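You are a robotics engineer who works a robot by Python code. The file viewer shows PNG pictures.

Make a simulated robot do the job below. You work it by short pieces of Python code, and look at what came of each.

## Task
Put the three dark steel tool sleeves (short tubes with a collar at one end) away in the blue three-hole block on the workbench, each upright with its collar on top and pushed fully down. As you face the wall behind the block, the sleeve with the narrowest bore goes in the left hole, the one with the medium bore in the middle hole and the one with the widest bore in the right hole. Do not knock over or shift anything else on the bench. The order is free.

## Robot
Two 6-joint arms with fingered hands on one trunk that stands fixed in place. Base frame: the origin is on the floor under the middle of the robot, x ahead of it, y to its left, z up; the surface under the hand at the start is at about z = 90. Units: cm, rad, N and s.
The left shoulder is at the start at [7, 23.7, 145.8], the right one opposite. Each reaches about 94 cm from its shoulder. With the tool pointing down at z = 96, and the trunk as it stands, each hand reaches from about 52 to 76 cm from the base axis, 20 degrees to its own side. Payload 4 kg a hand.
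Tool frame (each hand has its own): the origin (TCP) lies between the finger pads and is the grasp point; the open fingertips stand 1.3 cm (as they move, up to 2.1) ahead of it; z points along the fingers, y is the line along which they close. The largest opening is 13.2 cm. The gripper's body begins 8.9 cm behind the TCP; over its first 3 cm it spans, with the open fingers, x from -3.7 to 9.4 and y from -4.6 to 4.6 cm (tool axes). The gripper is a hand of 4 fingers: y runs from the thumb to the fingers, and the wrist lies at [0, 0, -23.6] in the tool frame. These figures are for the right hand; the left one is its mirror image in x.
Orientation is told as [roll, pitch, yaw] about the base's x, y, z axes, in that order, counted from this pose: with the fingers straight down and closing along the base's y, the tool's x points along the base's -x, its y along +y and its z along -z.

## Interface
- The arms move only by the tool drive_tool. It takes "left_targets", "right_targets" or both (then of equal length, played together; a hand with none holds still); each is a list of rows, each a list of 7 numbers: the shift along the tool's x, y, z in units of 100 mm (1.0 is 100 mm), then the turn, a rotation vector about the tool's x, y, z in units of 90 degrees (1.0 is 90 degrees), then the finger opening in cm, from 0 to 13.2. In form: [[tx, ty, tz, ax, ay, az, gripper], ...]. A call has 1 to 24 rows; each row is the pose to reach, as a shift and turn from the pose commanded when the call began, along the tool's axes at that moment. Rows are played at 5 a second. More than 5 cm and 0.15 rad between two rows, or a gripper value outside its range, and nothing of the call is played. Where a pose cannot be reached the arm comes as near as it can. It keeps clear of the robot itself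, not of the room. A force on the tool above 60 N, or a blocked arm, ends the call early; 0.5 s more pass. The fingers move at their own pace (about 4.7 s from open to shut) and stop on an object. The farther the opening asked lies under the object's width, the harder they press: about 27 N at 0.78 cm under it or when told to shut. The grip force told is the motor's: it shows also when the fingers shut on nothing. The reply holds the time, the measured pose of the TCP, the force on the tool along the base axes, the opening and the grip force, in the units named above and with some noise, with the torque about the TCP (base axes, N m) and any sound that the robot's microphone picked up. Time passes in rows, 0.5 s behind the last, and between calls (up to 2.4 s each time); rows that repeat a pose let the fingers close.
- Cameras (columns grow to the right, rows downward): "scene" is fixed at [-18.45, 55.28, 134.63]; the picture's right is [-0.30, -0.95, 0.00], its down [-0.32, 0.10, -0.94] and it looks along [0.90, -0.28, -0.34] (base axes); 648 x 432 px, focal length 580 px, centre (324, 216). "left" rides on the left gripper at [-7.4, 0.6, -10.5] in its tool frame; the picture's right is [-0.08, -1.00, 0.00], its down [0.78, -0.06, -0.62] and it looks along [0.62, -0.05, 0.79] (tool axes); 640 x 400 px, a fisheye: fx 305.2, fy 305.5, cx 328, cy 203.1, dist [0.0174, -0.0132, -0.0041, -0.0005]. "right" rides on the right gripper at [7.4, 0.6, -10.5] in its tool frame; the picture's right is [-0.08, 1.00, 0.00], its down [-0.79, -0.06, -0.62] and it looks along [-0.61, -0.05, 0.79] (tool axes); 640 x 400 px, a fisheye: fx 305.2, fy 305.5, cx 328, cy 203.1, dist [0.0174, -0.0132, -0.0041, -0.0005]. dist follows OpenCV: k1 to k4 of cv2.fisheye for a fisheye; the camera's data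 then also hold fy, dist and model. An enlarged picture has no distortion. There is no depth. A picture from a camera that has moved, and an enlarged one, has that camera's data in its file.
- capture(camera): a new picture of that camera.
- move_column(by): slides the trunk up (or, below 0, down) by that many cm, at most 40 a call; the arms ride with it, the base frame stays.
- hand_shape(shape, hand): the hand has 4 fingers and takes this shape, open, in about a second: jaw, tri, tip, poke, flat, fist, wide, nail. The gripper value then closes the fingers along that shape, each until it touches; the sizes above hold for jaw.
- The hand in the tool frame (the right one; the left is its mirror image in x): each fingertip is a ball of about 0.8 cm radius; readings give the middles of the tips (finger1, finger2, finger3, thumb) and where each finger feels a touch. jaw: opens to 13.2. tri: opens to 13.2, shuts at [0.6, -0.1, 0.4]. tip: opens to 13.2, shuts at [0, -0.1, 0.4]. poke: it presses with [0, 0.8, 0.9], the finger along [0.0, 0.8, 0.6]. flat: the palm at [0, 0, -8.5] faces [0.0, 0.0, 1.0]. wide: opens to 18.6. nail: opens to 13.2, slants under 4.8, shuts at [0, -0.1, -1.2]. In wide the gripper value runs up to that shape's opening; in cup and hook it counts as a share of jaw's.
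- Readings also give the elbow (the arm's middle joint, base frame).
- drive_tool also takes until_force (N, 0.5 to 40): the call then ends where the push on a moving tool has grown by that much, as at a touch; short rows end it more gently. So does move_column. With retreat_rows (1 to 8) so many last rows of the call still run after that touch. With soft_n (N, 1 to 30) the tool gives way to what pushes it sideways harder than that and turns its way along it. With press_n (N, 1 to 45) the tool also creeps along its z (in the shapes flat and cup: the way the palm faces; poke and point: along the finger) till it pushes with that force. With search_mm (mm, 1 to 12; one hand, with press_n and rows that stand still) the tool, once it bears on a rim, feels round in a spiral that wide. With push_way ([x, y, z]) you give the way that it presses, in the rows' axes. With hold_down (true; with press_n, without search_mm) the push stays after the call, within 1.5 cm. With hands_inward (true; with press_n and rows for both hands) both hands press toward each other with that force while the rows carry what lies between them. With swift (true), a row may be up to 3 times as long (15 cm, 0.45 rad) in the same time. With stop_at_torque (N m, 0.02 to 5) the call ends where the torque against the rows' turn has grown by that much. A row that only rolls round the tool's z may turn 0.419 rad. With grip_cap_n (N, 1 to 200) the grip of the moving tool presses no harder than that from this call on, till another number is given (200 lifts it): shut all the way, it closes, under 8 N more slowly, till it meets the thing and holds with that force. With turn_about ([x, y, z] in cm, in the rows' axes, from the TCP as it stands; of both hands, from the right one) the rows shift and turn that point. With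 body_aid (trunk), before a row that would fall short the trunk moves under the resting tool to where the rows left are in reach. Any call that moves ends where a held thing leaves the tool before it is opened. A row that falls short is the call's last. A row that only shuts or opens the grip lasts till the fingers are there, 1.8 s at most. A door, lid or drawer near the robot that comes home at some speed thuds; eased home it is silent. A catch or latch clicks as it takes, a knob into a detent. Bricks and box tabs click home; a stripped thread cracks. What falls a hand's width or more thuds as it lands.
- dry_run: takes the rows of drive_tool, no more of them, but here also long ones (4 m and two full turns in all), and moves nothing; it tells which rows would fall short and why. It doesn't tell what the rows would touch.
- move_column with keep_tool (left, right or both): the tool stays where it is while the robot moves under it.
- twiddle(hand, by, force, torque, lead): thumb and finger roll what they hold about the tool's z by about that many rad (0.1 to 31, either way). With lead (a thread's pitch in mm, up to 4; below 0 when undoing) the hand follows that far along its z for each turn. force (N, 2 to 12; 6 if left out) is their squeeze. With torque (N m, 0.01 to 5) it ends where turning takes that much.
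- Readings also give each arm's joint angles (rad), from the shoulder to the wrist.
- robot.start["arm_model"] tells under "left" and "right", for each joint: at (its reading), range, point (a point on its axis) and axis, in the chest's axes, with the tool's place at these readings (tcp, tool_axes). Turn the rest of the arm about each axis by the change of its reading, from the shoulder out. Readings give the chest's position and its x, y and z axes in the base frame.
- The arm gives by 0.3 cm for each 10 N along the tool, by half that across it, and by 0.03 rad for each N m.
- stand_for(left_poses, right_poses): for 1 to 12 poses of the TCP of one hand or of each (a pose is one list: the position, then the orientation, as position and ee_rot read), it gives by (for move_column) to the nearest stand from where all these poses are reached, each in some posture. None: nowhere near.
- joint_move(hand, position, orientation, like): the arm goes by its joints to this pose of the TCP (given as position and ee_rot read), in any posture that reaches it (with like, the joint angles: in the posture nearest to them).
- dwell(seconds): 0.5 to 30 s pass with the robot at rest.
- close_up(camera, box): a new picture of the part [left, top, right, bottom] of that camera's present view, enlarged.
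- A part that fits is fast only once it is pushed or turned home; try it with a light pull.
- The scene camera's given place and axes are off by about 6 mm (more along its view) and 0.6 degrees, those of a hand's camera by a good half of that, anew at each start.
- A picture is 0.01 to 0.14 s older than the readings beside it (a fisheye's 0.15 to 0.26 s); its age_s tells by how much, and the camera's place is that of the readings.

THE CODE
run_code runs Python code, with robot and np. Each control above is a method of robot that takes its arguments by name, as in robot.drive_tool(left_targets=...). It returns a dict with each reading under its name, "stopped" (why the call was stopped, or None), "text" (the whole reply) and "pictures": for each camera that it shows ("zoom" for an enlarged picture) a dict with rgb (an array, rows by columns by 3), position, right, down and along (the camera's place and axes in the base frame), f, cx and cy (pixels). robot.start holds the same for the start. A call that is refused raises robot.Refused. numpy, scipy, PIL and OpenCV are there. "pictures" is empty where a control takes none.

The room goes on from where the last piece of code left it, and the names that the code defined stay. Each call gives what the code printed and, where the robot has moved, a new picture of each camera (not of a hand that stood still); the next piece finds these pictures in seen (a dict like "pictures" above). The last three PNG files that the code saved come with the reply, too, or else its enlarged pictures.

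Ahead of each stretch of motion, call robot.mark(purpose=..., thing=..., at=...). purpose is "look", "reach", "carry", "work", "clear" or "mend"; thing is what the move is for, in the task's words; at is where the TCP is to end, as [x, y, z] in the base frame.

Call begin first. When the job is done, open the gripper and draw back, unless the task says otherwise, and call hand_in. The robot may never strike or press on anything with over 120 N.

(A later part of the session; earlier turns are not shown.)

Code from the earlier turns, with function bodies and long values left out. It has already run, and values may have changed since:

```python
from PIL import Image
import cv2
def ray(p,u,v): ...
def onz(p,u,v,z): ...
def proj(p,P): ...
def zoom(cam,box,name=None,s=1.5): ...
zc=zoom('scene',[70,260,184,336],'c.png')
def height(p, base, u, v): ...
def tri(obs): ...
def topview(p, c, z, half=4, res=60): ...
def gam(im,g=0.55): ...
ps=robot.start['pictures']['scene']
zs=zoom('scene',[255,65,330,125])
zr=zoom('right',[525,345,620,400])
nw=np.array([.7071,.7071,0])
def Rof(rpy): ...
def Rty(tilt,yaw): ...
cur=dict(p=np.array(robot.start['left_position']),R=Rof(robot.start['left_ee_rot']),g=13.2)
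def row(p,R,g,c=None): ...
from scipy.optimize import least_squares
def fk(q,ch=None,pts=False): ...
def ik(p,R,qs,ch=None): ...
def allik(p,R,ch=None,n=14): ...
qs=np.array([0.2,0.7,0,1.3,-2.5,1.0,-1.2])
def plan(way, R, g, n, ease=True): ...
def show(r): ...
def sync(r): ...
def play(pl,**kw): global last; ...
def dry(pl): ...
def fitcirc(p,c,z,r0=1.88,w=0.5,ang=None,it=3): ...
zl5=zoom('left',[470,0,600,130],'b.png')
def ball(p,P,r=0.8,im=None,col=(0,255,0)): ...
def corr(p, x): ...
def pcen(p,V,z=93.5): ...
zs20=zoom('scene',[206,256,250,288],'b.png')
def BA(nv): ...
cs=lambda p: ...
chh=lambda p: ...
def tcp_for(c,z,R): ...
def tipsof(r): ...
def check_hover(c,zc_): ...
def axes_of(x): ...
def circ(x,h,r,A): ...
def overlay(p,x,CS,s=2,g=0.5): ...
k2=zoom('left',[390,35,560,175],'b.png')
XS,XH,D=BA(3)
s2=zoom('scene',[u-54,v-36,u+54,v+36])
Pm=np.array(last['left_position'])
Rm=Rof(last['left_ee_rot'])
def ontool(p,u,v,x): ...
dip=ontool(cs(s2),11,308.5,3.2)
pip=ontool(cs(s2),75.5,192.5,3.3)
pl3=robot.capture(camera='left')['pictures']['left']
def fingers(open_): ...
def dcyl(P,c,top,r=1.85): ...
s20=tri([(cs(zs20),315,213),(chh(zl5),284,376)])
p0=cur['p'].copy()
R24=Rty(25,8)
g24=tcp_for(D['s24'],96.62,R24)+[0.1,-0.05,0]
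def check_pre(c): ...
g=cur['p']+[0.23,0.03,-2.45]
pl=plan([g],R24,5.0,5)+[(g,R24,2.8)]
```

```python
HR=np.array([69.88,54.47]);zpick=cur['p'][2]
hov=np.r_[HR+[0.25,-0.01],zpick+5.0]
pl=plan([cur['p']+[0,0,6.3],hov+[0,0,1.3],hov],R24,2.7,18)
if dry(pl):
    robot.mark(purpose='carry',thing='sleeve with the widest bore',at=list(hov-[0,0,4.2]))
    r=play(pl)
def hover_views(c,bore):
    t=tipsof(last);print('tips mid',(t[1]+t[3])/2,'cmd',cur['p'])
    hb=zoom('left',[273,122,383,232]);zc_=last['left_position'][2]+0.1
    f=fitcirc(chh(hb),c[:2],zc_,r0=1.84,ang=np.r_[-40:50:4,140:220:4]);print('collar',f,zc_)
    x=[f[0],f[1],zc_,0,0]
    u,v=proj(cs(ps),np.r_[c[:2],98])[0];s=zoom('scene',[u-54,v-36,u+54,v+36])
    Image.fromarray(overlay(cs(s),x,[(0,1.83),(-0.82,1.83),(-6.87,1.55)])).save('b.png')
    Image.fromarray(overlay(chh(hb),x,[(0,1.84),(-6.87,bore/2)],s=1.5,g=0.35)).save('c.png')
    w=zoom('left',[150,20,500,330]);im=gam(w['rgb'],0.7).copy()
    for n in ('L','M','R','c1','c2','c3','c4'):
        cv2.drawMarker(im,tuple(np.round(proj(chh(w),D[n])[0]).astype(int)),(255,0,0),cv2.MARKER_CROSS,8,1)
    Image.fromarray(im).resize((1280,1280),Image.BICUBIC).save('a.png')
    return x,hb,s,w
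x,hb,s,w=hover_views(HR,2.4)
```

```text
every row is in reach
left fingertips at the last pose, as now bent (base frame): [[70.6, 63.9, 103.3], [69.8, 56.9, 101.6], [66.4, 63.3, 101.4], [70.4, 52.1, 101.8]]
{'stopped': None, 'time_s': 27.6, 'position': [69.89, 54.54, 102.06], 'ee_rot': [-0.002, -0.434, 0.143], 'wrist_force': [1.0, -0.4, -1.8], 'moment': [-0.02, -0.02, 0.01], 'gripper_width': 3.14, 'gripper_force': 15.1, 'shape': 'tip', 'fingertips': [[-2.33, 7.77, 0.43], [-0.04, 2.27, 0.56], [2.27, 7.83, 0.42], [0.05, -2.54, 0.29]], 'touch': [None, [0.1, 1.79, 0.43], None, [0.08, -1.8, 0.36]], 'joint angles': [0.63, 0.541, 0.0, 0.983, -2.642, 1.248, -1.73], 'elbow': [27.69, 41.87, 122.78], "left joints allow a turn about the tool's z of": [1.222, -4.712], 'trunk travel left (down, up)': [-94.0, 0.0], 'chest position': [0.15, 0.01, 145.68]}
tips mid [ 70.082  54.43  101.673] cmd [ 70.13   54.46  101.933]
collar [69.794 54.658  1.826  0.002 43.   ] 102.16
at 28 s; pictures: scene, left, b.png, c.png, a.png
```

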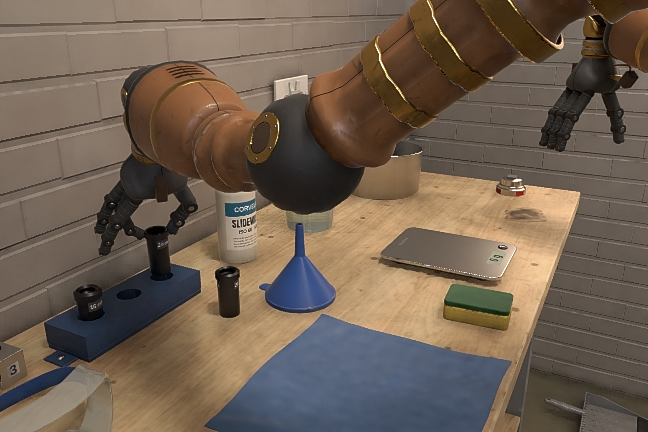

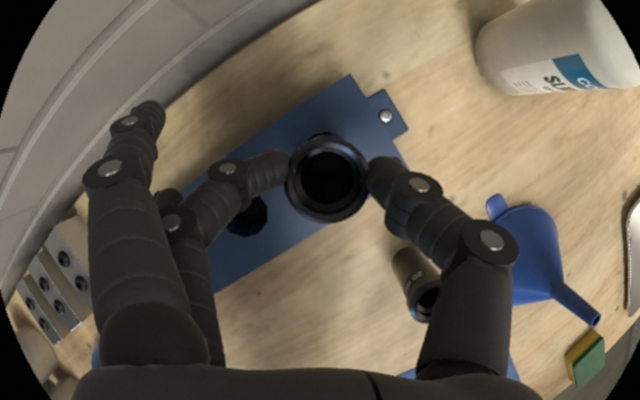

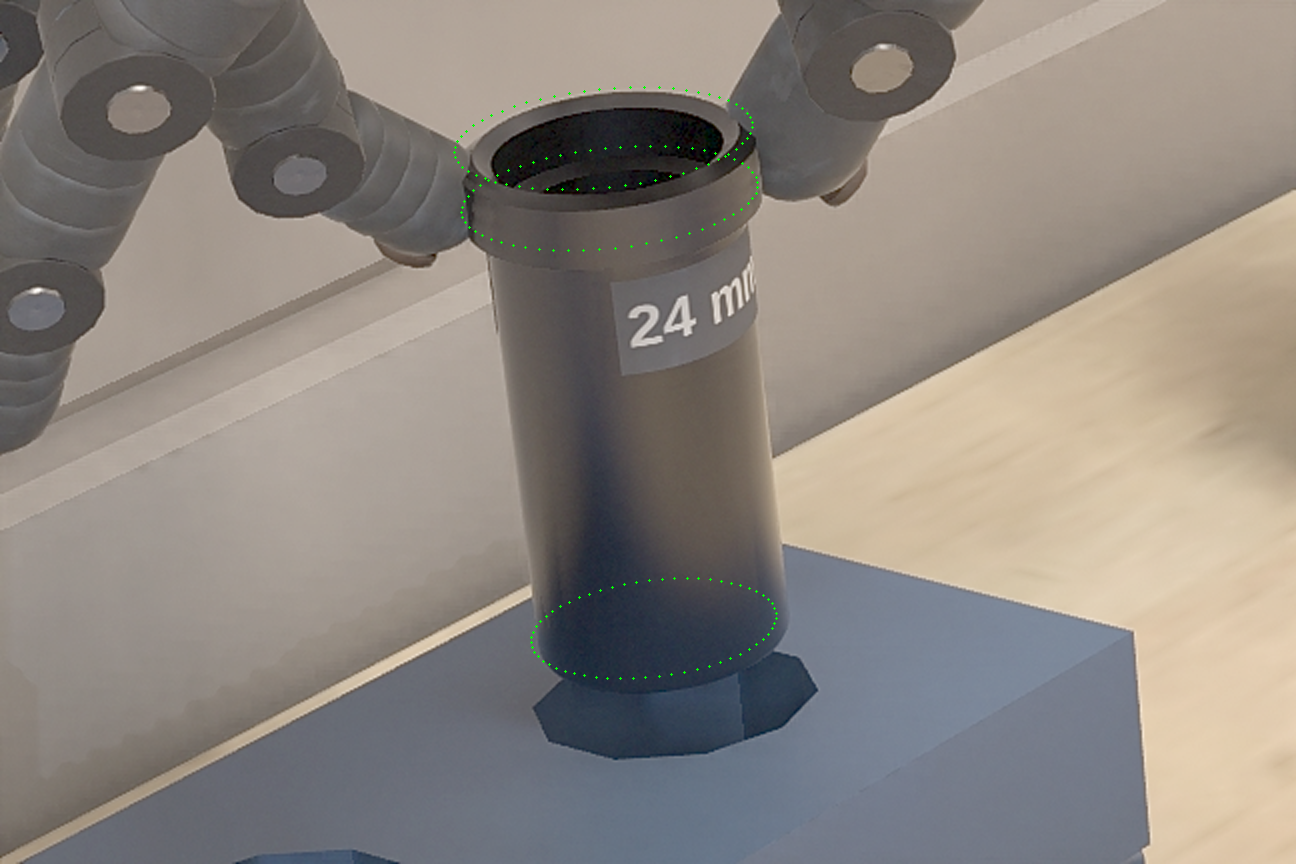

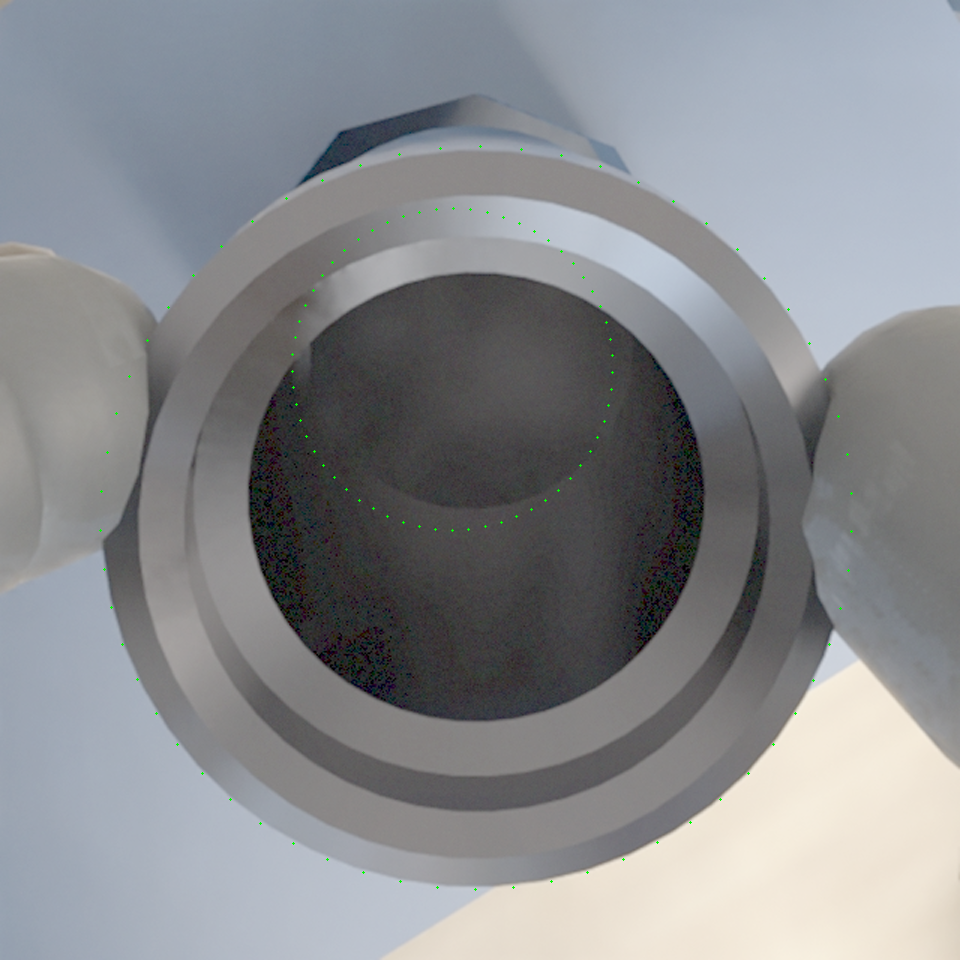

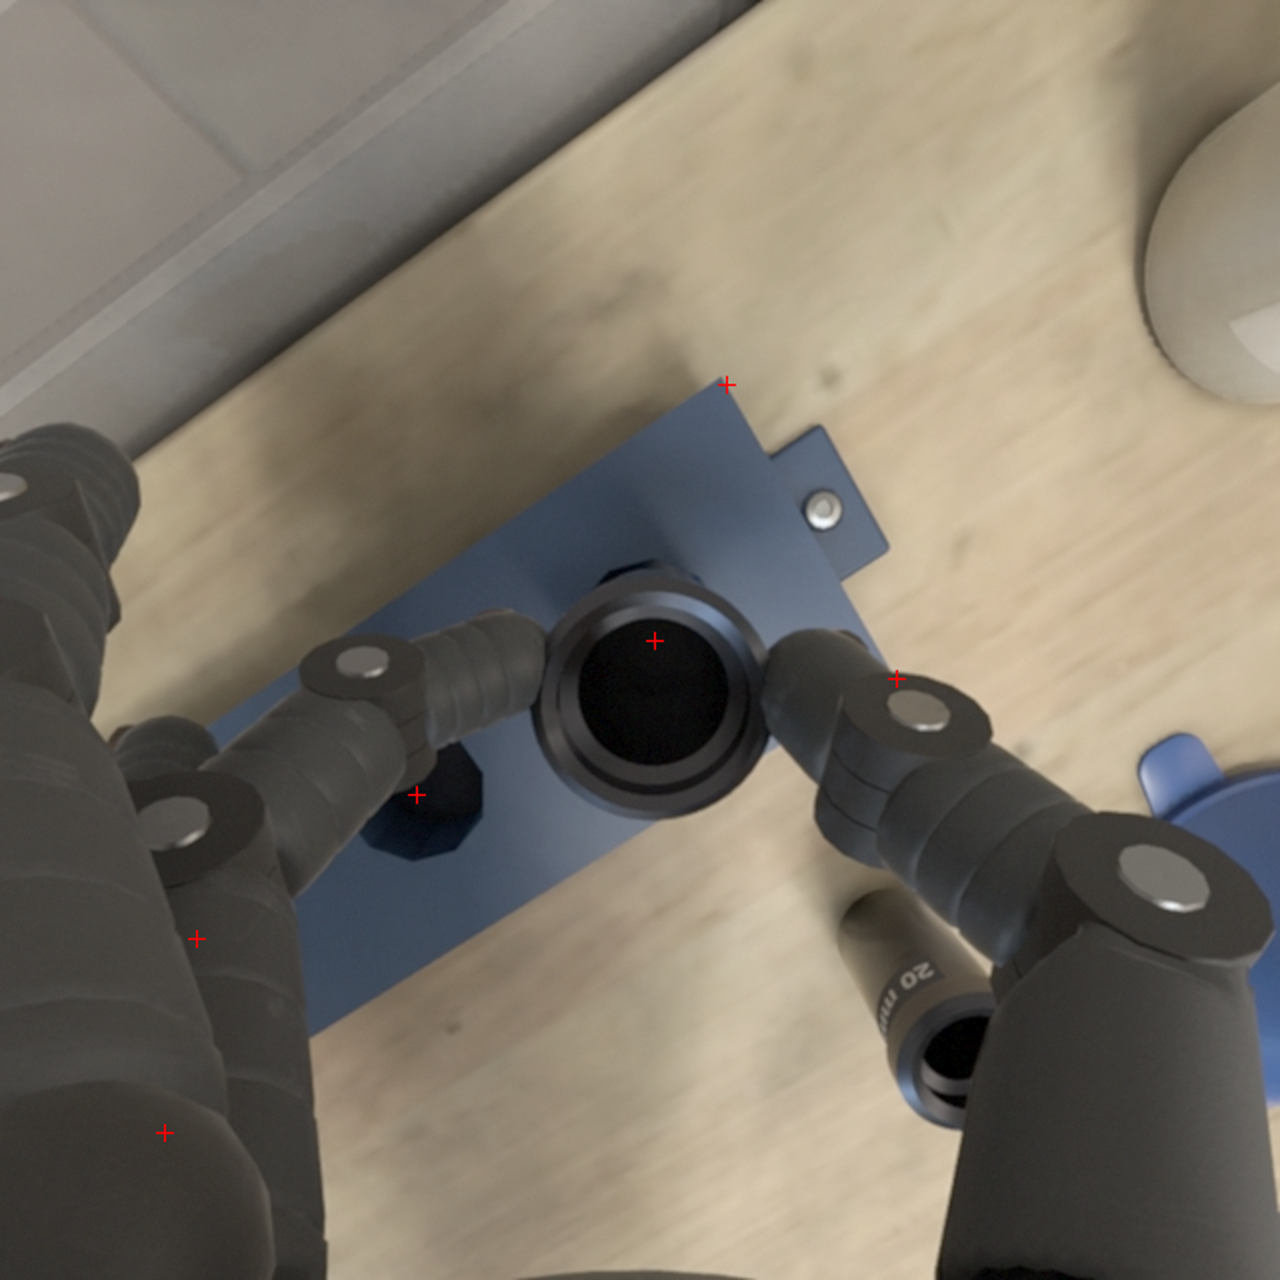

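```python
bot=onz(chh(hb),472/1.5,347/1.5,95.1)
V=np.array([onz(chh(hb),u/1.5,v/1.5,94.17) for u,v in [(340,131),(476,94),(613,147)]])
hc=least_squares(lambda c:np.linalg.norm(V[:,:2]-c,axis=1)-1.83,HR).x
print(bot,hc,hc-bot[:2])
e=hc-bot[:2]
def insert(dxy,thing):
    p0=cur['p'].copy();dxy=np.r_[dxy,0]
    dz=[0.15,0.4,0.65,0.9,1.15,1.5,1.95,2.4,2.85,3.25,3.55,3.8,4.0,4.2,4.4,4.6,4.75,4.9,5.0]
    pl=[(p0+dxy*min(1,(i+1)/2)-[0,0,d],cur['R'],cur['g']) for i,d in enumerate(dz)]
    robot.mark(purpose='carry',thing=thing,at=list(p0+dxy-[0,0,4.2]))
    return play(pl,until_force=12)
if np.linalg.norm(e)<0.35:
    r=insert([e[0]-0.03,(e[1]-0.08)/2],'sleeve with the widest bore')
    u,v=proj(cs(ps),np.r_[HR,96])[0];s2=zoom('scene',[u-54,v-36,u+54,v+36])
    Image.fromarray(overlay(cs(s2),[*D['R'][:2],D['s16'][2]+0.8,0,0],[(0,1.83),(-0.82,1.83)])).save('a.png')
```

```text
[69.981 54.542 95.1  ] [69.995 54.57 ] [0.014 0.028]
{'stopped': None, 'time_s': 31.6, 'position': [70.05, 54.59, 97.76], 'ee_rot': [0.0, -0.442, 0.141], 'wrist_force': [1.4, -0.1, 7.5], 'moment': [0.01, -0.02, 0.03], 'gripper_width': 3.15, 'gripper_force': 15.7, 'shape': 'tip', 'fingertips': [[-2.33, 7.77, 0.43], [-0.04, 2.27, 0.56], [2.27, 7.83, 0.42], [0.05, -2.54, 0.29]], 'touch': [None, [0.09, 1.81, 0.36], None, [0.1, -1.83, 0.28]], 'joint angles': [0.637, 0.508, 0.0, 0.852, -2.651, 1.124, -1.777], 'elbow': [28.23, 41.15, 122.3], "left joints allow a turn about the tool's z of": [1.222, -4.712], 'trunk travel left (down, up)': [-94.0, 0.0], 'chest position': [0.03, -0.09, 145.8]}
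at 32 s; pictures: scene, left, a.png
```

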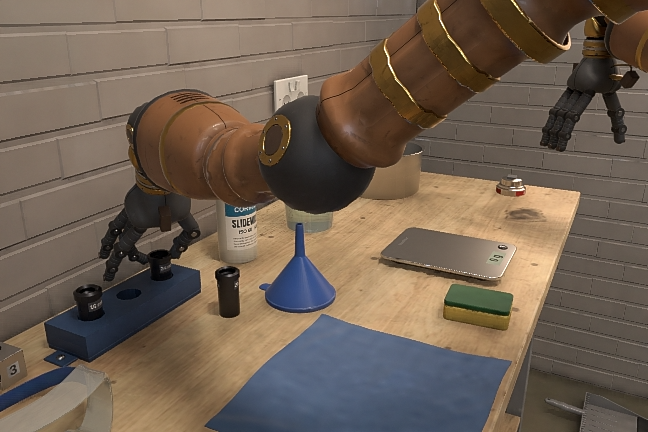

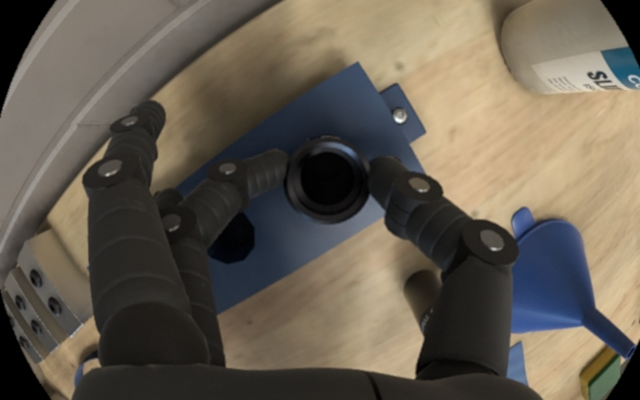

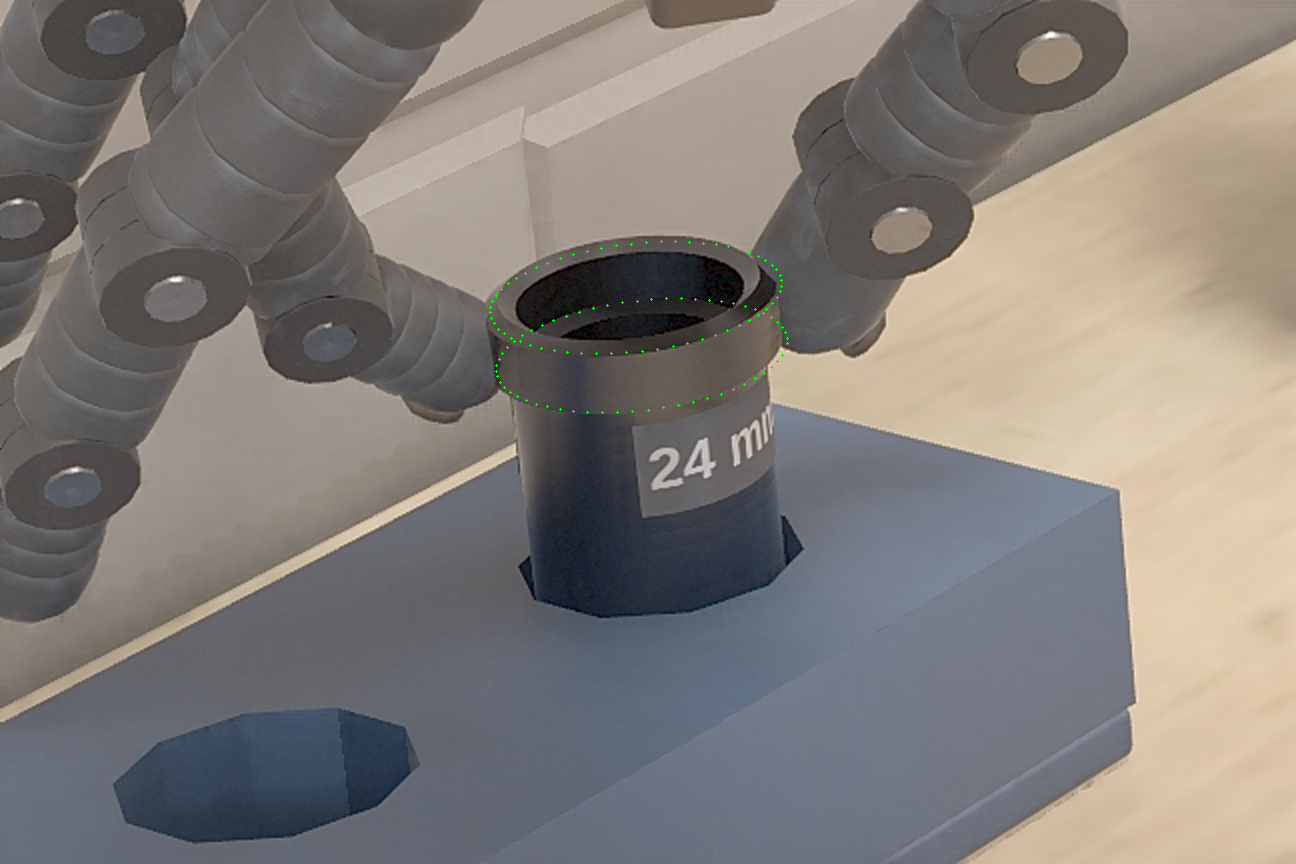

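```python
P,e_=tri([(cs(s2),262,56),(chh(seen['left']),78,124)]);print('wall',P,P@nw,e_)
u,v=proj(cs(ps),[62.3,45.03,97.1])[0];t_=zoom('scene',[206,256,250,288]);print('20 unchanged:',np.abs(t_['rgb'].astype(int)-zs20['rgb'])[130:].mean())
p0=cur['p'].copy();p0[2]=97.7
robot.mark(purpose='clear',thing='sleeve with the widest bore',at=list(p0+[0,0,4]))
r=play([(p0,cur['R'],2.7),(p0,cur['R'],5.2)])
C20=np.array([62.3,45.03]);R20=Rty(25,-8);g20=tcp_for(C20,96.57,R20)+[0.08,0,0]
pl=plan([p0+[0,0,4.8],g20+[0,0,5.0],g20+[0,0,2.4]],R20,5.6,11)
if dry(pl):
    robot.mark(purpose='reach',thing='sleeve with the medium bore',at=list(g20))
    r=play(pl)
f=check_pre(C20)
```

```text
wall [ 70.493  57.978 102.956] 90.84188617483984 [3.38, 3.38]
20 unchanged: 2.021630488103998
{'stopped': None, 'time_s': 33.3, 'position': [69.91, 54.55, 97.65], 'ee_rot': [-0.001, -0.432, 0.14], 'wrist_force': [0.1, 0.2, -0.2], 'moment': [0.02, -0.02, -0.04], 'gripper_width': 5.2, 'gripper_force': 0.1, 'shape': 'tip', 'fingertips': [[-2.31, 10.16, -1.07], [-0.03, 3.41, 0.45], [2.28, 9.88, -0.88], [0.09, -3.55, 0.28]], 'joint angles': [0.632, 0.51, 0.0, 0.867, -2.651, 1.14, -1.77], 'elbow': [28.06, 40.96, 122.47], "left joints allow a turn about the tool's z of": [1.222, -4.712], 'trunk travel left (down, up)': [-94.0, 0.0], 'chest position': [0.12, -0.04, 145.65]}
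every row is in reach
left fingertips at the last pose, as now bent (base frame): [[65.1, 55.1, 101.4], [62.7, 48.5, 99.0], [61.0, 55.3, 99.3], [61.7, 41.6, 99.2]]
{'stopped': None, 'time_s': 35.9, 'position': [61.94, 45.1, 99.41], 'ee_rot': [-0.001, -0.434, -0.141], 'wrist_force': [-1.1, -0.5, 0.4], 'moment': [0.0, -0.03, 0.03], 'gripper_width': 5.55, 'gripper_force': 0.1, 'shape': 'tip', 'fingertips': [[-2.32, 10.11, -1.08], [-0.04, 3.5, 0.47], [2.28, 9.88, -0.88], [-0.06, -3.68, 0.29]], 'joint angles': [0.274, 0.564, 0.0, 1.459, -2.506, 1.325, -1.773], 'elbow': [18.11, 42.64, 117.32], "left joints allow a turn about the tool's z of": [1.222, -4.712], 'trunk travel left (down, up)': [-94.0, 0.0], 'chest position': [0.11, -0.05, 145.65]}
tips [62.665 48.532 98.997] [61.596 41.432 99.175] mid [62.13  44.982 99.086] cmd [62.218 45.093 99.333]
collar [62.306 44.935  1.837  0.002 45.   ]
at 36 s; pictures: scene, left, a.png
```

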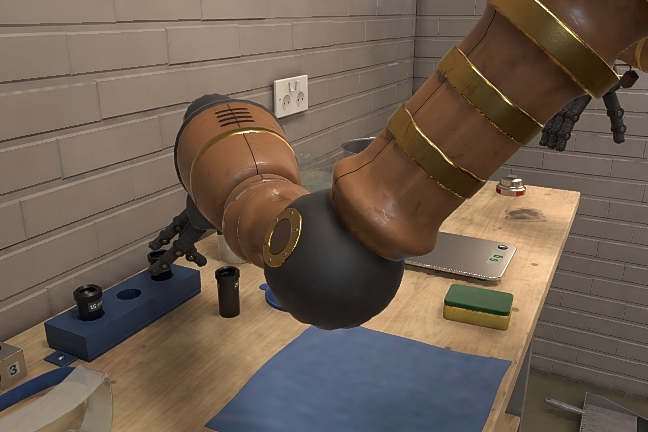

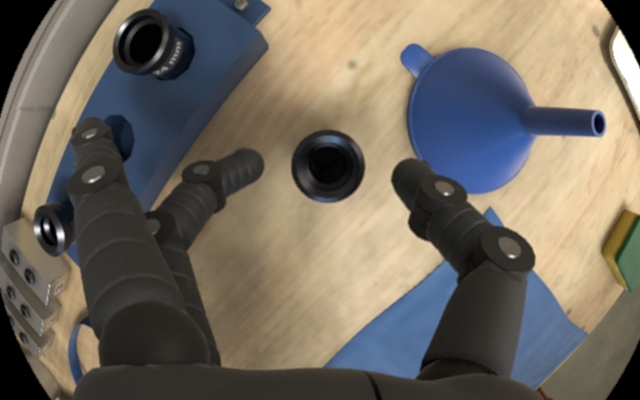

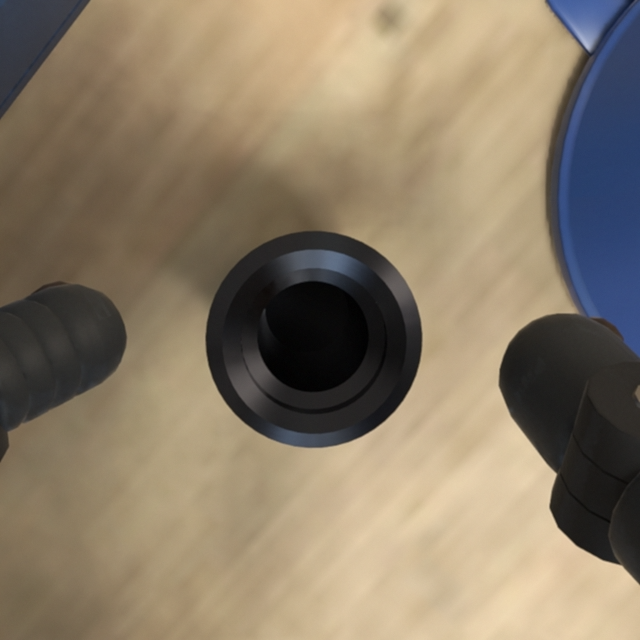

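```python
g=cur['p']+[-0.05,-0.1,-2.42]
pl=plan([g],R20,5.0,5)+[(g,R20,2.7)]
r=play(pl)
f=check_pre(C20)
```

```text
{'stopped': None, 'time_s': 38.5, 'position': [61.99, 45.13, 96.93], 'ee_rot': [0.0, -0.434, -0.141], 'wrist_force': [-0.7, 0.3, 0.2], 'moment': [0.02, 0.0, 0.0], 'gripper_width': 3.29, 'gripper_force': 21.0, 'shape': 'tip', 'fingertips': [[-2.31, 9.27, -0.38], [0.01, 2.29, 0.36], [2.34, 9.1, -0.34], [0.01, -2.48, 0.24]], 'touch': [None, [-0.03, 1.78, 0.44], None, [0.03, -1.83, 0.29]], 'joint angles': [0.267, 0.538, 0.0, 1.41, -2.524, 1.274, -1.801], 'elbow': [17.99, 42.04, 116.97], "left joints allow a turn about the tool's z of": [1.222, -4.712], 'trunk travel left (down, up)': [-94.0, 0.0], 'chest position': [0.12, -0.04, 145.65]}
tips [62.453 47.377 96.599] [61.732 42.662 96.708] mid [62.093 45.019 96.654] cmd [62.168 44.993 96.913]
collar [62.19  45.051  1.839  0.002 45.   ]
at 38 s; pictures: scene, left, a.png
```

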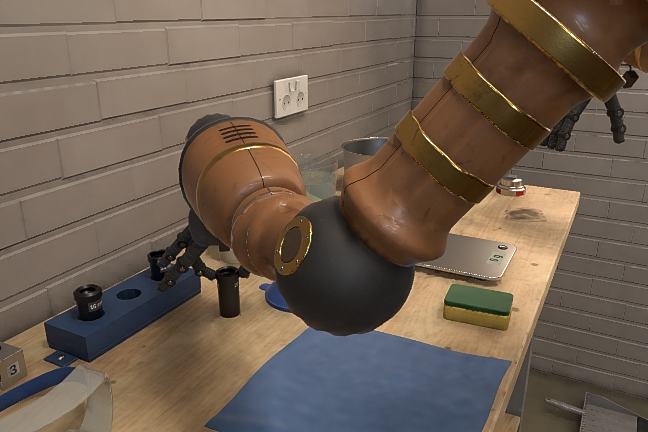

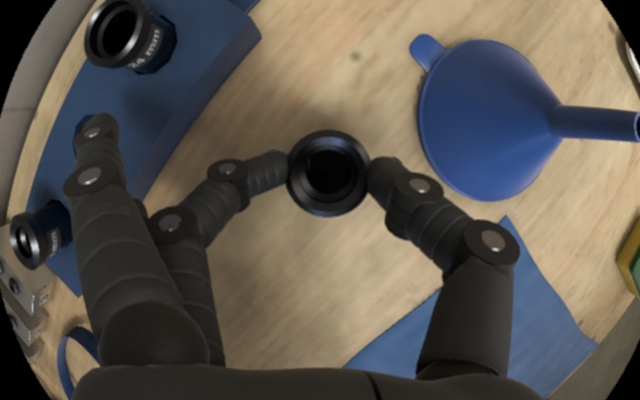

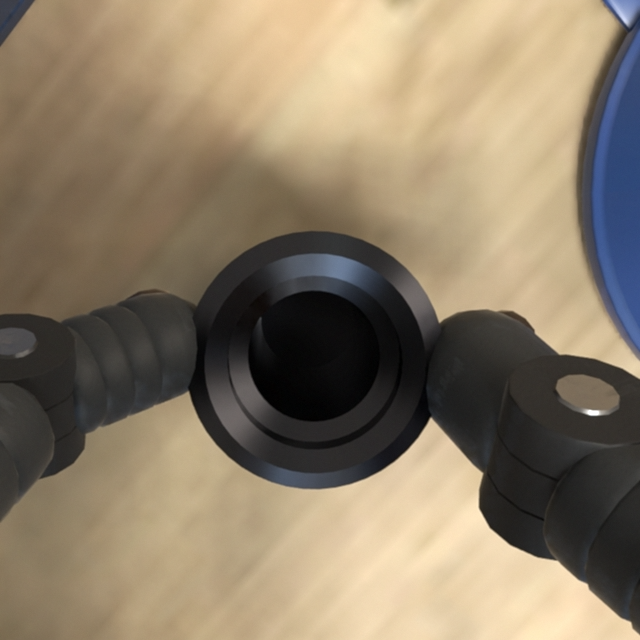

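```python
HM=np.array([64.97,59.38]);zpick=cur['p'][2]
hov=np.r_[HM+[-0.03,-0.05],zpick+5.0]
pl=plan([cur['p']+[0,0,6.3],hov+[0,0,1.3],hov],R20,2.7,16)
if dry(pl):
    robot.mark(purpose='carry',thing='sleeve with the medium bore',at=list(hov-[0,0,4.2]))
    r=play(pl)
x,hb,s,w=hover_views(HM,2.0)
```

```text
every row is in reach
left fingertips at the last pose, as now bent (base frame): [[67.9, 68.4, 103.3], [65.2, 61.7, 101.6], [63.8, 68.7, 101.3], [64.5, 56.9, 101.7]]
{'stopped': None, 'time_s': 42.2, 'position': [64.73, 59.44, 101.91], 'ee_rot': [-0.001, -0.434, -0.139], 'wrist_force': [0.4, -0.5, -2.6], 'moment': [0.02, -0.01, -0.02], 'gripper_width': 3.26, 'gripper_force': 19.5, 'shape': 'tip', 'fingertips': [[-2.35, 8.64, 0.13], [-0.07, 2.34, 0.52], [2.39, 7.75, 0.28], [0.01, -2.48, 0.24]], 'touch': [None, [-0.04, 1.83, 0.61], None, [-0.03, -1.83, 0.31]], 'joint angles': [0.529, 0.709, 0.0, 0.997, -2.328, 1.257, -2.1], 'elbow': [23.32, 46.98, 123.88], "left joints allow a turn about the tool's z of": [0.873, -5.061], 'trunk travel left (down, up)': [-94.0, 0.0], 'chest position': [0.16, -0.01, 145.65]}
tips mid [ 64.905  59.344 101.578] cmd [ 64.94   59.33  101.913]
collar [65.013 59.324  1.875  0.012 43.   ] 102.00999999999999
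at 42 s; pictures: scene, left, b.png, c.png, a.png
```

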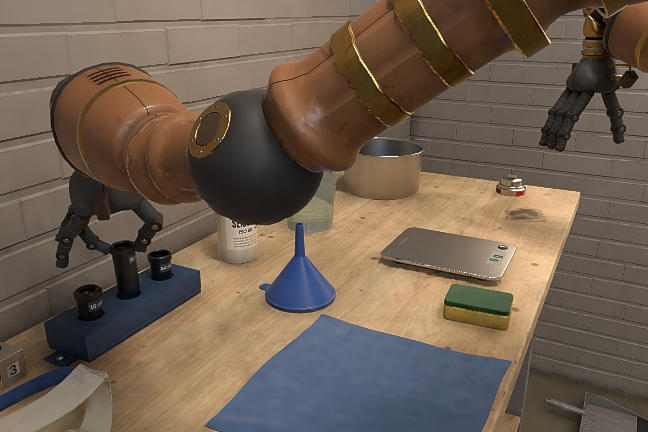

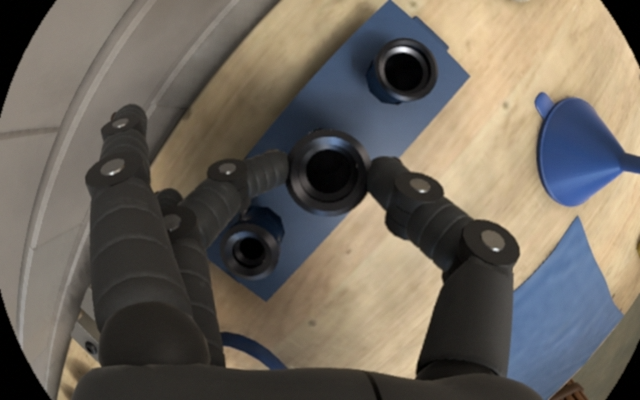

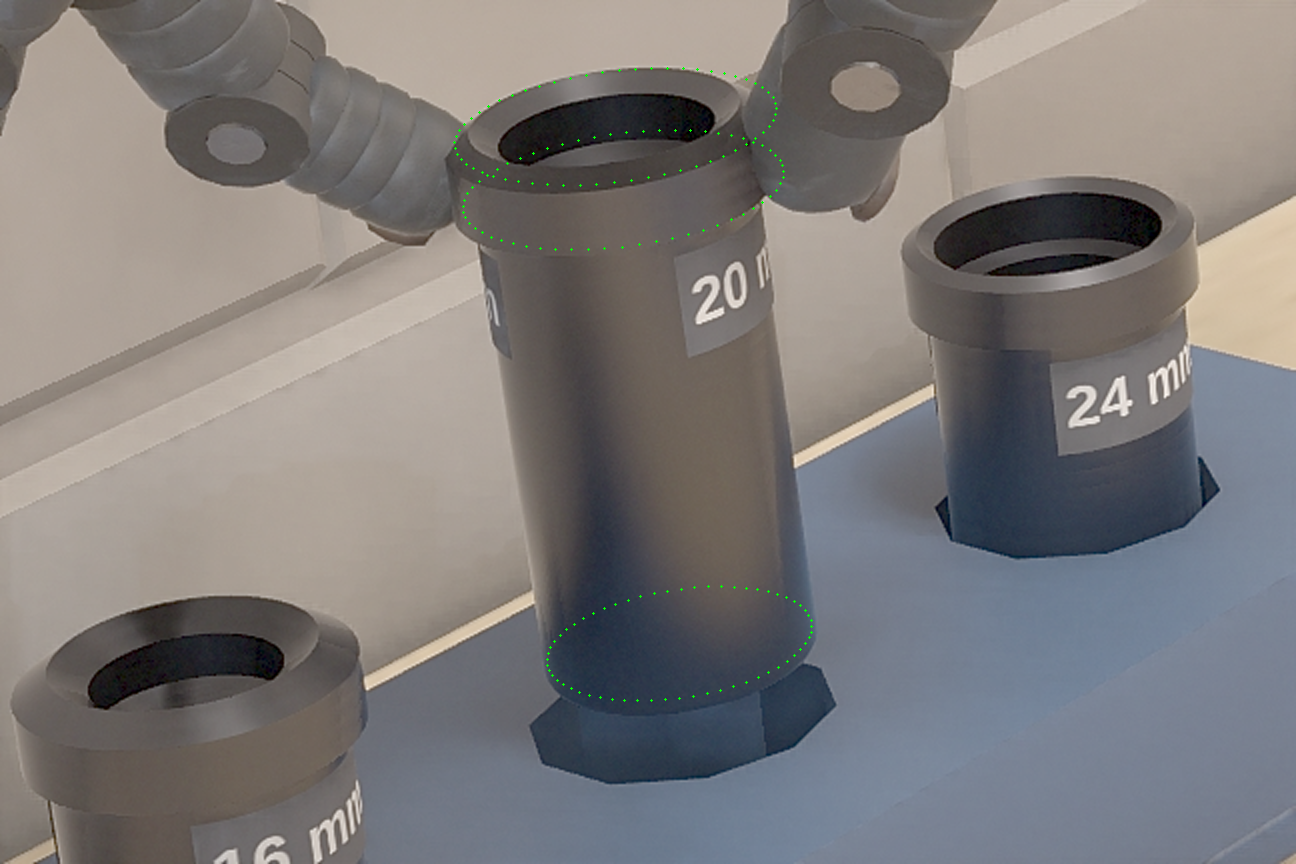

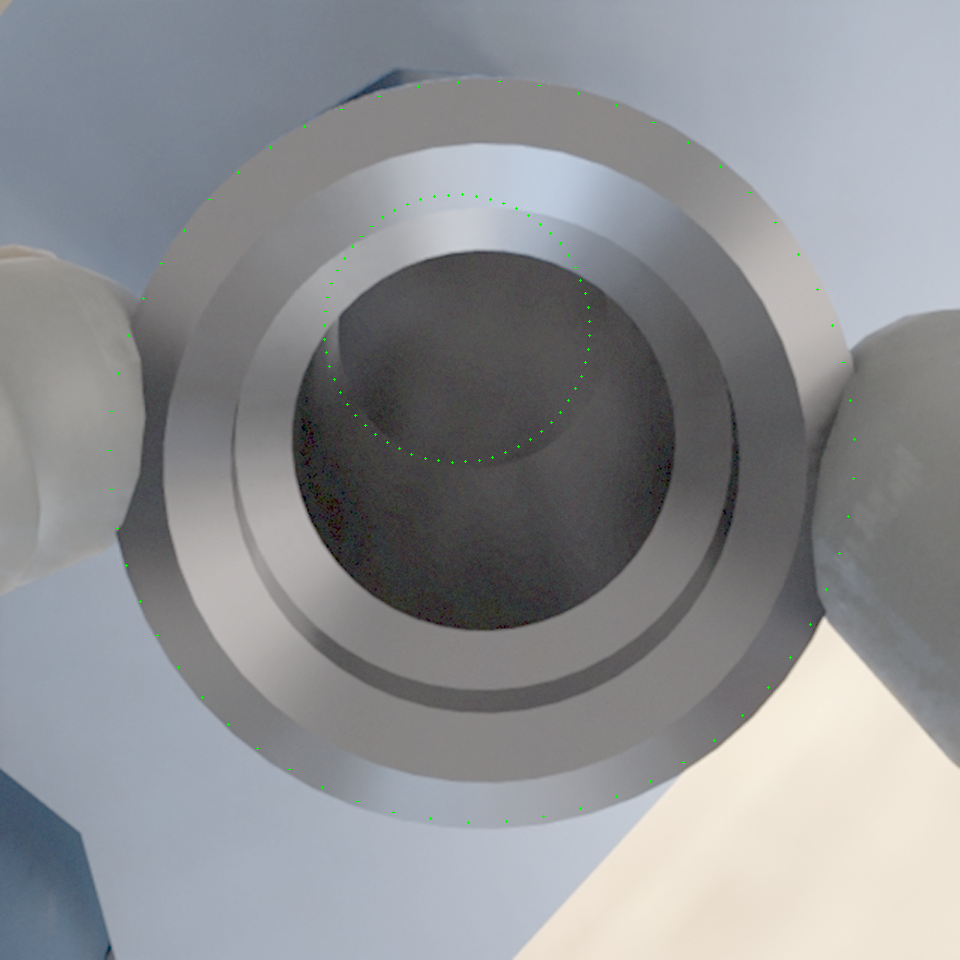

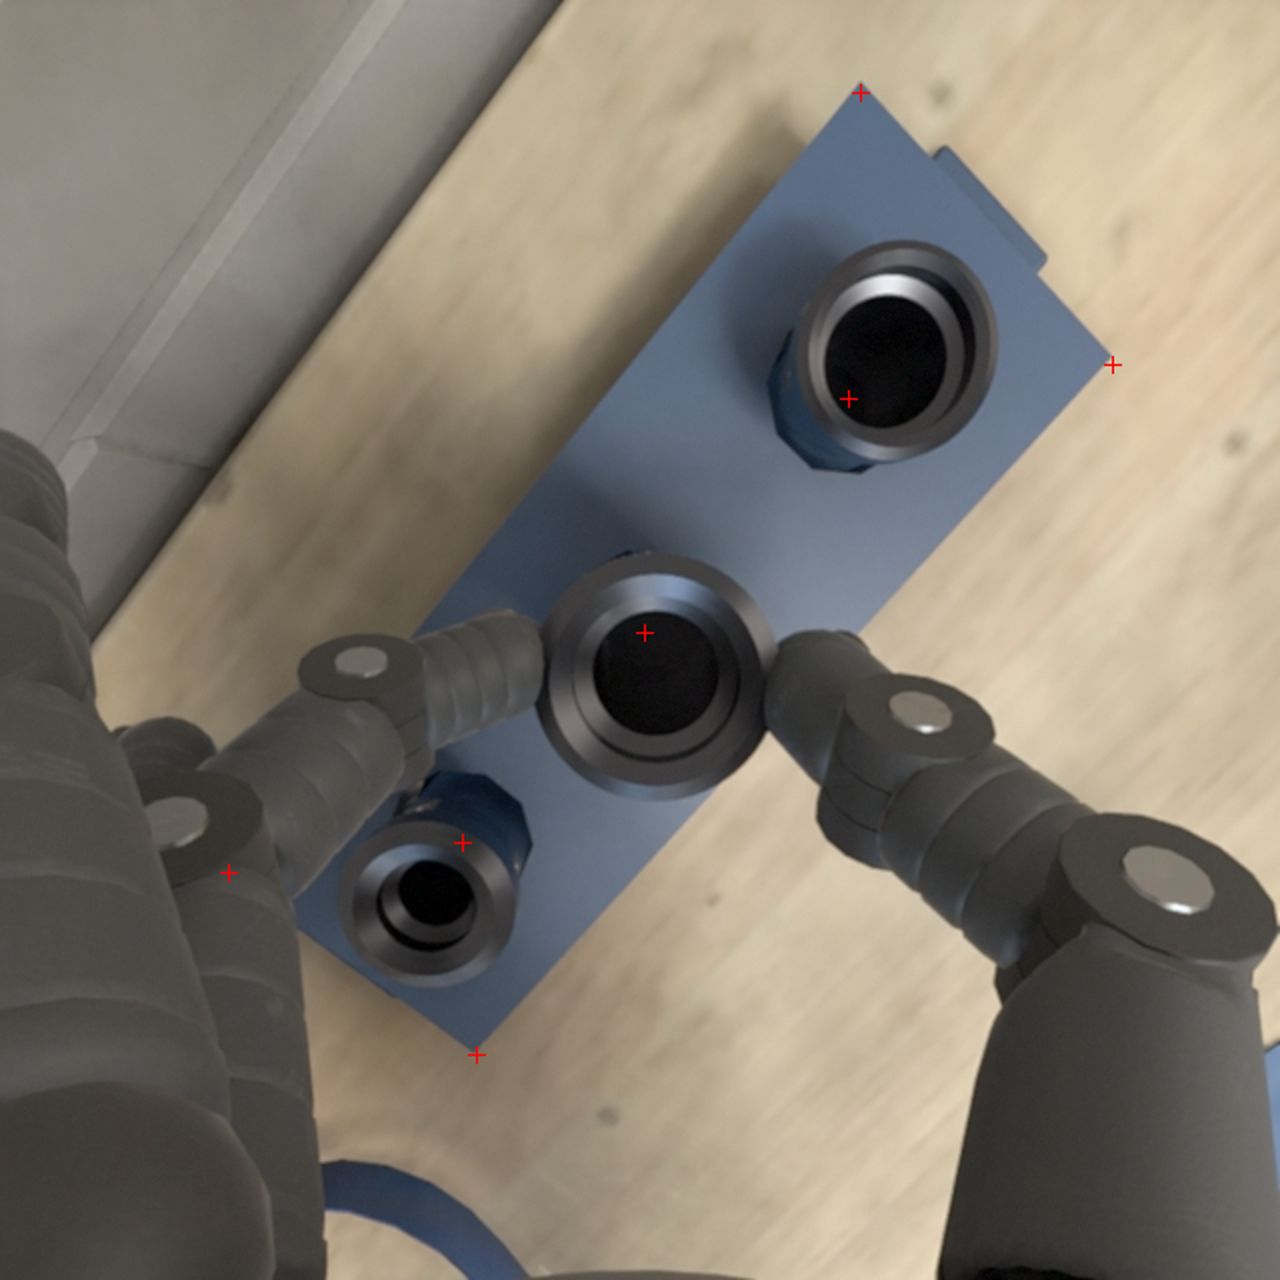

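```python
r=insert([0.11,0.07],'sleeve with the medium bore')
u,v=proj(cs(ps),np.r_[HM,96])[0];s2=zoom('scene',[u-66,v-44,u+66,v+44])
Image.fromarray(overlay(cs(s2),[*D['M'][:2],D['s16'][2]+0.8,0,0],[(0,1.83),(-0.82,1.83)])).save('a.png')
```

```text
{'stopped': "stopped in row 19 (left hand): the force on the tool changed by as much as was asked; the commanded pose now lies on the row's line, as far along as the tool got", 'time_s': 46.9, 'position': [64.91, 59.58, 97.75], 'ee_rot': [0.003, -0.442, -0.14], 'wrist_force': [-1.2, -1.0, 1.7], 'moment': [0.0, -0.01, -0.04], 'gripper_width': 3.27, 'gripper_force': 19.8, 'shape': 'tip', 'fingertips': [[-2.35, 8.64, 0.13], [0.06, 2.3, 0.44], [2.39, 7.75, 0.28], [0.01, -2.48, 0.24]], 'touch': [None, [0.02, 1.81, 0.55], None, [0.05, -1.84, 0.27]], 'joint angles': [0.546, 0.663, 0.0, 0.864, -2.342, 1.155, -2.178], 'elbow': [24.36, 45.98, 123.22], "left joints allow a turn about the tool's z of": [0.698, -5.061], 'trunk travel left (down, up)': [-94.0, 0.0], 'chest position': [0.04, -0.07, 145.69], 'stopped in row 19 (left hand)': "the force on the tool changed by as much as was asked; the commanded pose now lies on the row's line, as far along as the tool got"}
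at 47 s; pictures: scene, left, a.png
```

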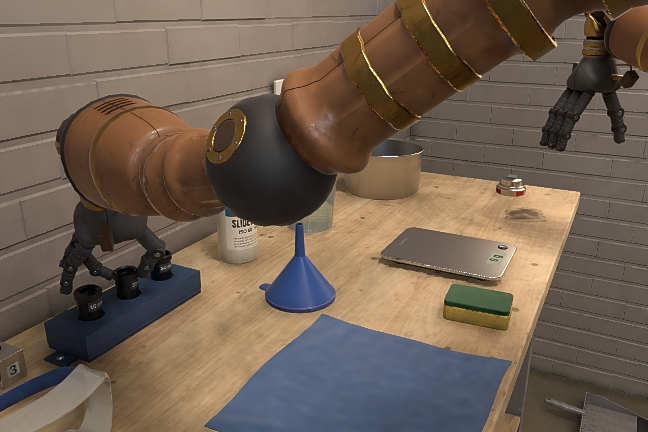

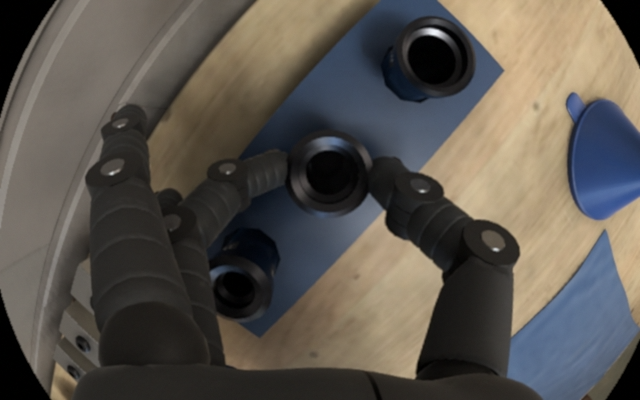

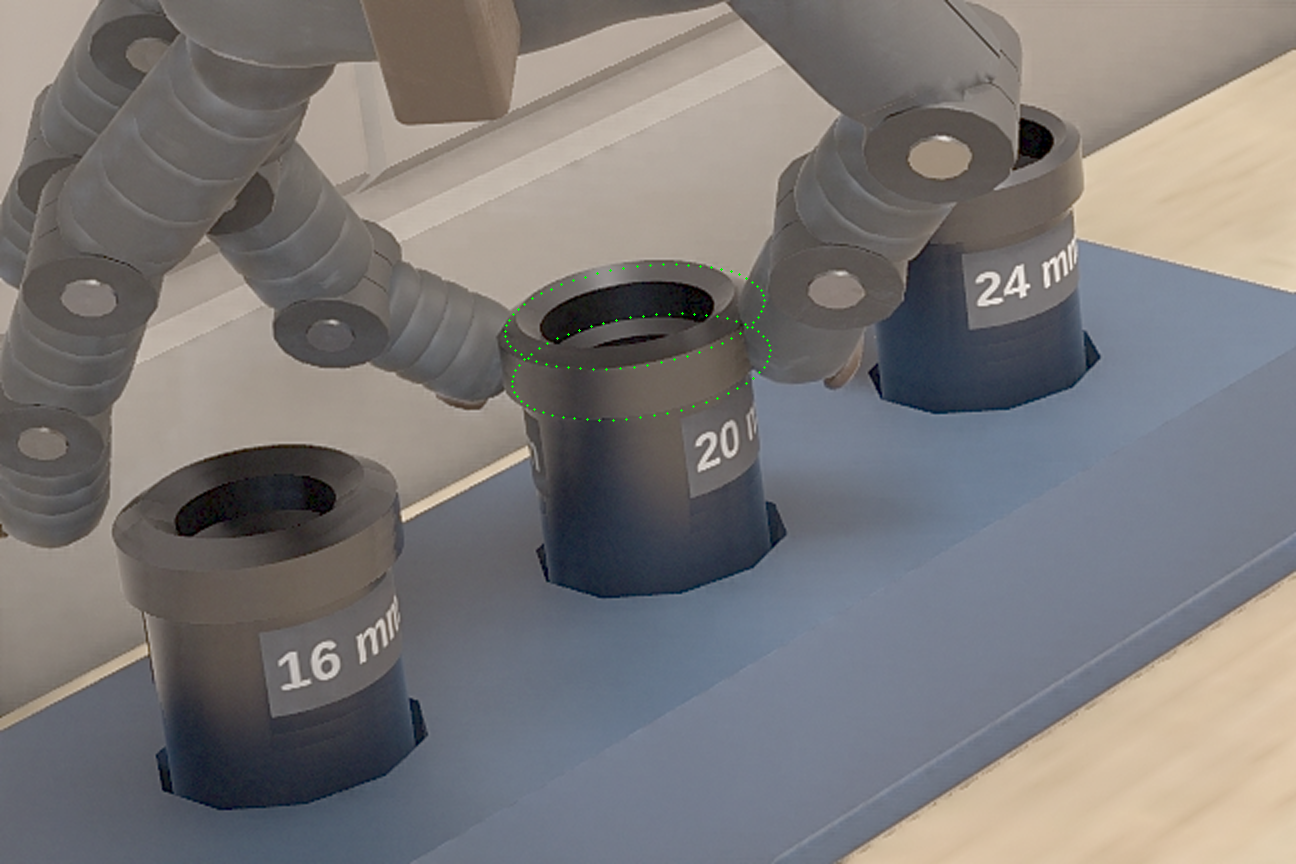

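```python
p0=cur['p'].copy();end=np.array([57,53,112.])
robot.mark(purpose='clear',thing='sleeve with the medium bore',at=list(end))
r=play([(p0,cur['R'],5.0)])
pl=plan([p0+[0,0,6],end],R20,9.0,11)
pl=[(p,R,5.0 if i<3 else g) for i,(p,R,g) in enumerate(pl)]
if dry(pl): r=play(pl)
sf=zoom('scene',[40,235,214,351]);im=None
im=cv2.resize(gam(sf['rgb'],0.6),None,fx=2,fy=2,interpolation=cv2.INTER_CUBIC)
for n in 'LMR':
    for h in (0,-0.82):
        for uv in proj(cs(sf),circ([*D[n][:2],97.9,0,0],h,1.83,np.arange(0,360,8))): cv2.circle(im,tuple(np.round(uv*2+.5).astype(int)),1,(0,255,0),-1)
Image.fromarray(im).save('a.png')
zoom('left',[120,0,420,200],'b.png')
```

```text
{'stopped': None, 'time_s': 49.2, 'position': [64.94, 59.58, 97.84], 'ee_rot': [0.004, -0.44, -0.14], 'wrist_force': [0.7, -0.6, 0.8], 'mean force': [-0.1, -0.18, -0.37], 'moment': [-0.02, -0.01, 0.0], 'gripper_width': 5.03, 'gripper_force': 0.0, 'shape': 'tip', 'fingertips': [[-2.26, 10.1, -1.01], [0.0, 3.32, 0.53], [2.32, 9.96, -0.93], [0.01, -3.42, 0.25]], 'joint angles': [0.546, 0.665, 0.0, 0.869, -2.344, 1.161, -2.175], 'elbow': [24.29, 45.91, 123.51], "left joints allow a turn about the tool's z of": [0.698, -5.061], 'trunk travel left (down, up)': [-94.0, 0.0], 'chest position': [0.01, 0.05, 145.65]}
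every row is in reach
left fingertips at the last pose, as now bent (base frame): [[60.0, 62.7, 113.7], [57.6, 56.1, 111.4], [55.9, 63.0, 111.6], [56.6, 49.5, 111.5]]
{'stopped': None, 'time_s': 51.9, 'position': [56.89, 52.91, 111.98], 'ee_rot': [0.001, -0.434, -0.135], 'wrist_force': [0.3, -0.1, 0.3], 'moment': [0.01, -0.01, 0.0], 'gripper_width': 8.63, 'gripper_force': 0.1, 'shape': 'tip', 'fingertips': [[-2.29, 10.3, -1.2], [-0.02, 5.26, 0.51], [2.27, 10.19, -1.24], [0.02, -5.35, 0.25]], 'joint angles': [0.168, 1.018, 0.0, 1.662, -2.086, 1.351, -1.628], 'elbow': [13.21, 53.96, 127.85], "left joints allow a turn about the tool's z of": [1.222, -4.538], 'trunk travel left (down, up)': [-94.0, 0.0], 'chest position': [0.01, 0.06, 145.65]}
at 52 s; pictures: scene, left, a.png, b.png
```

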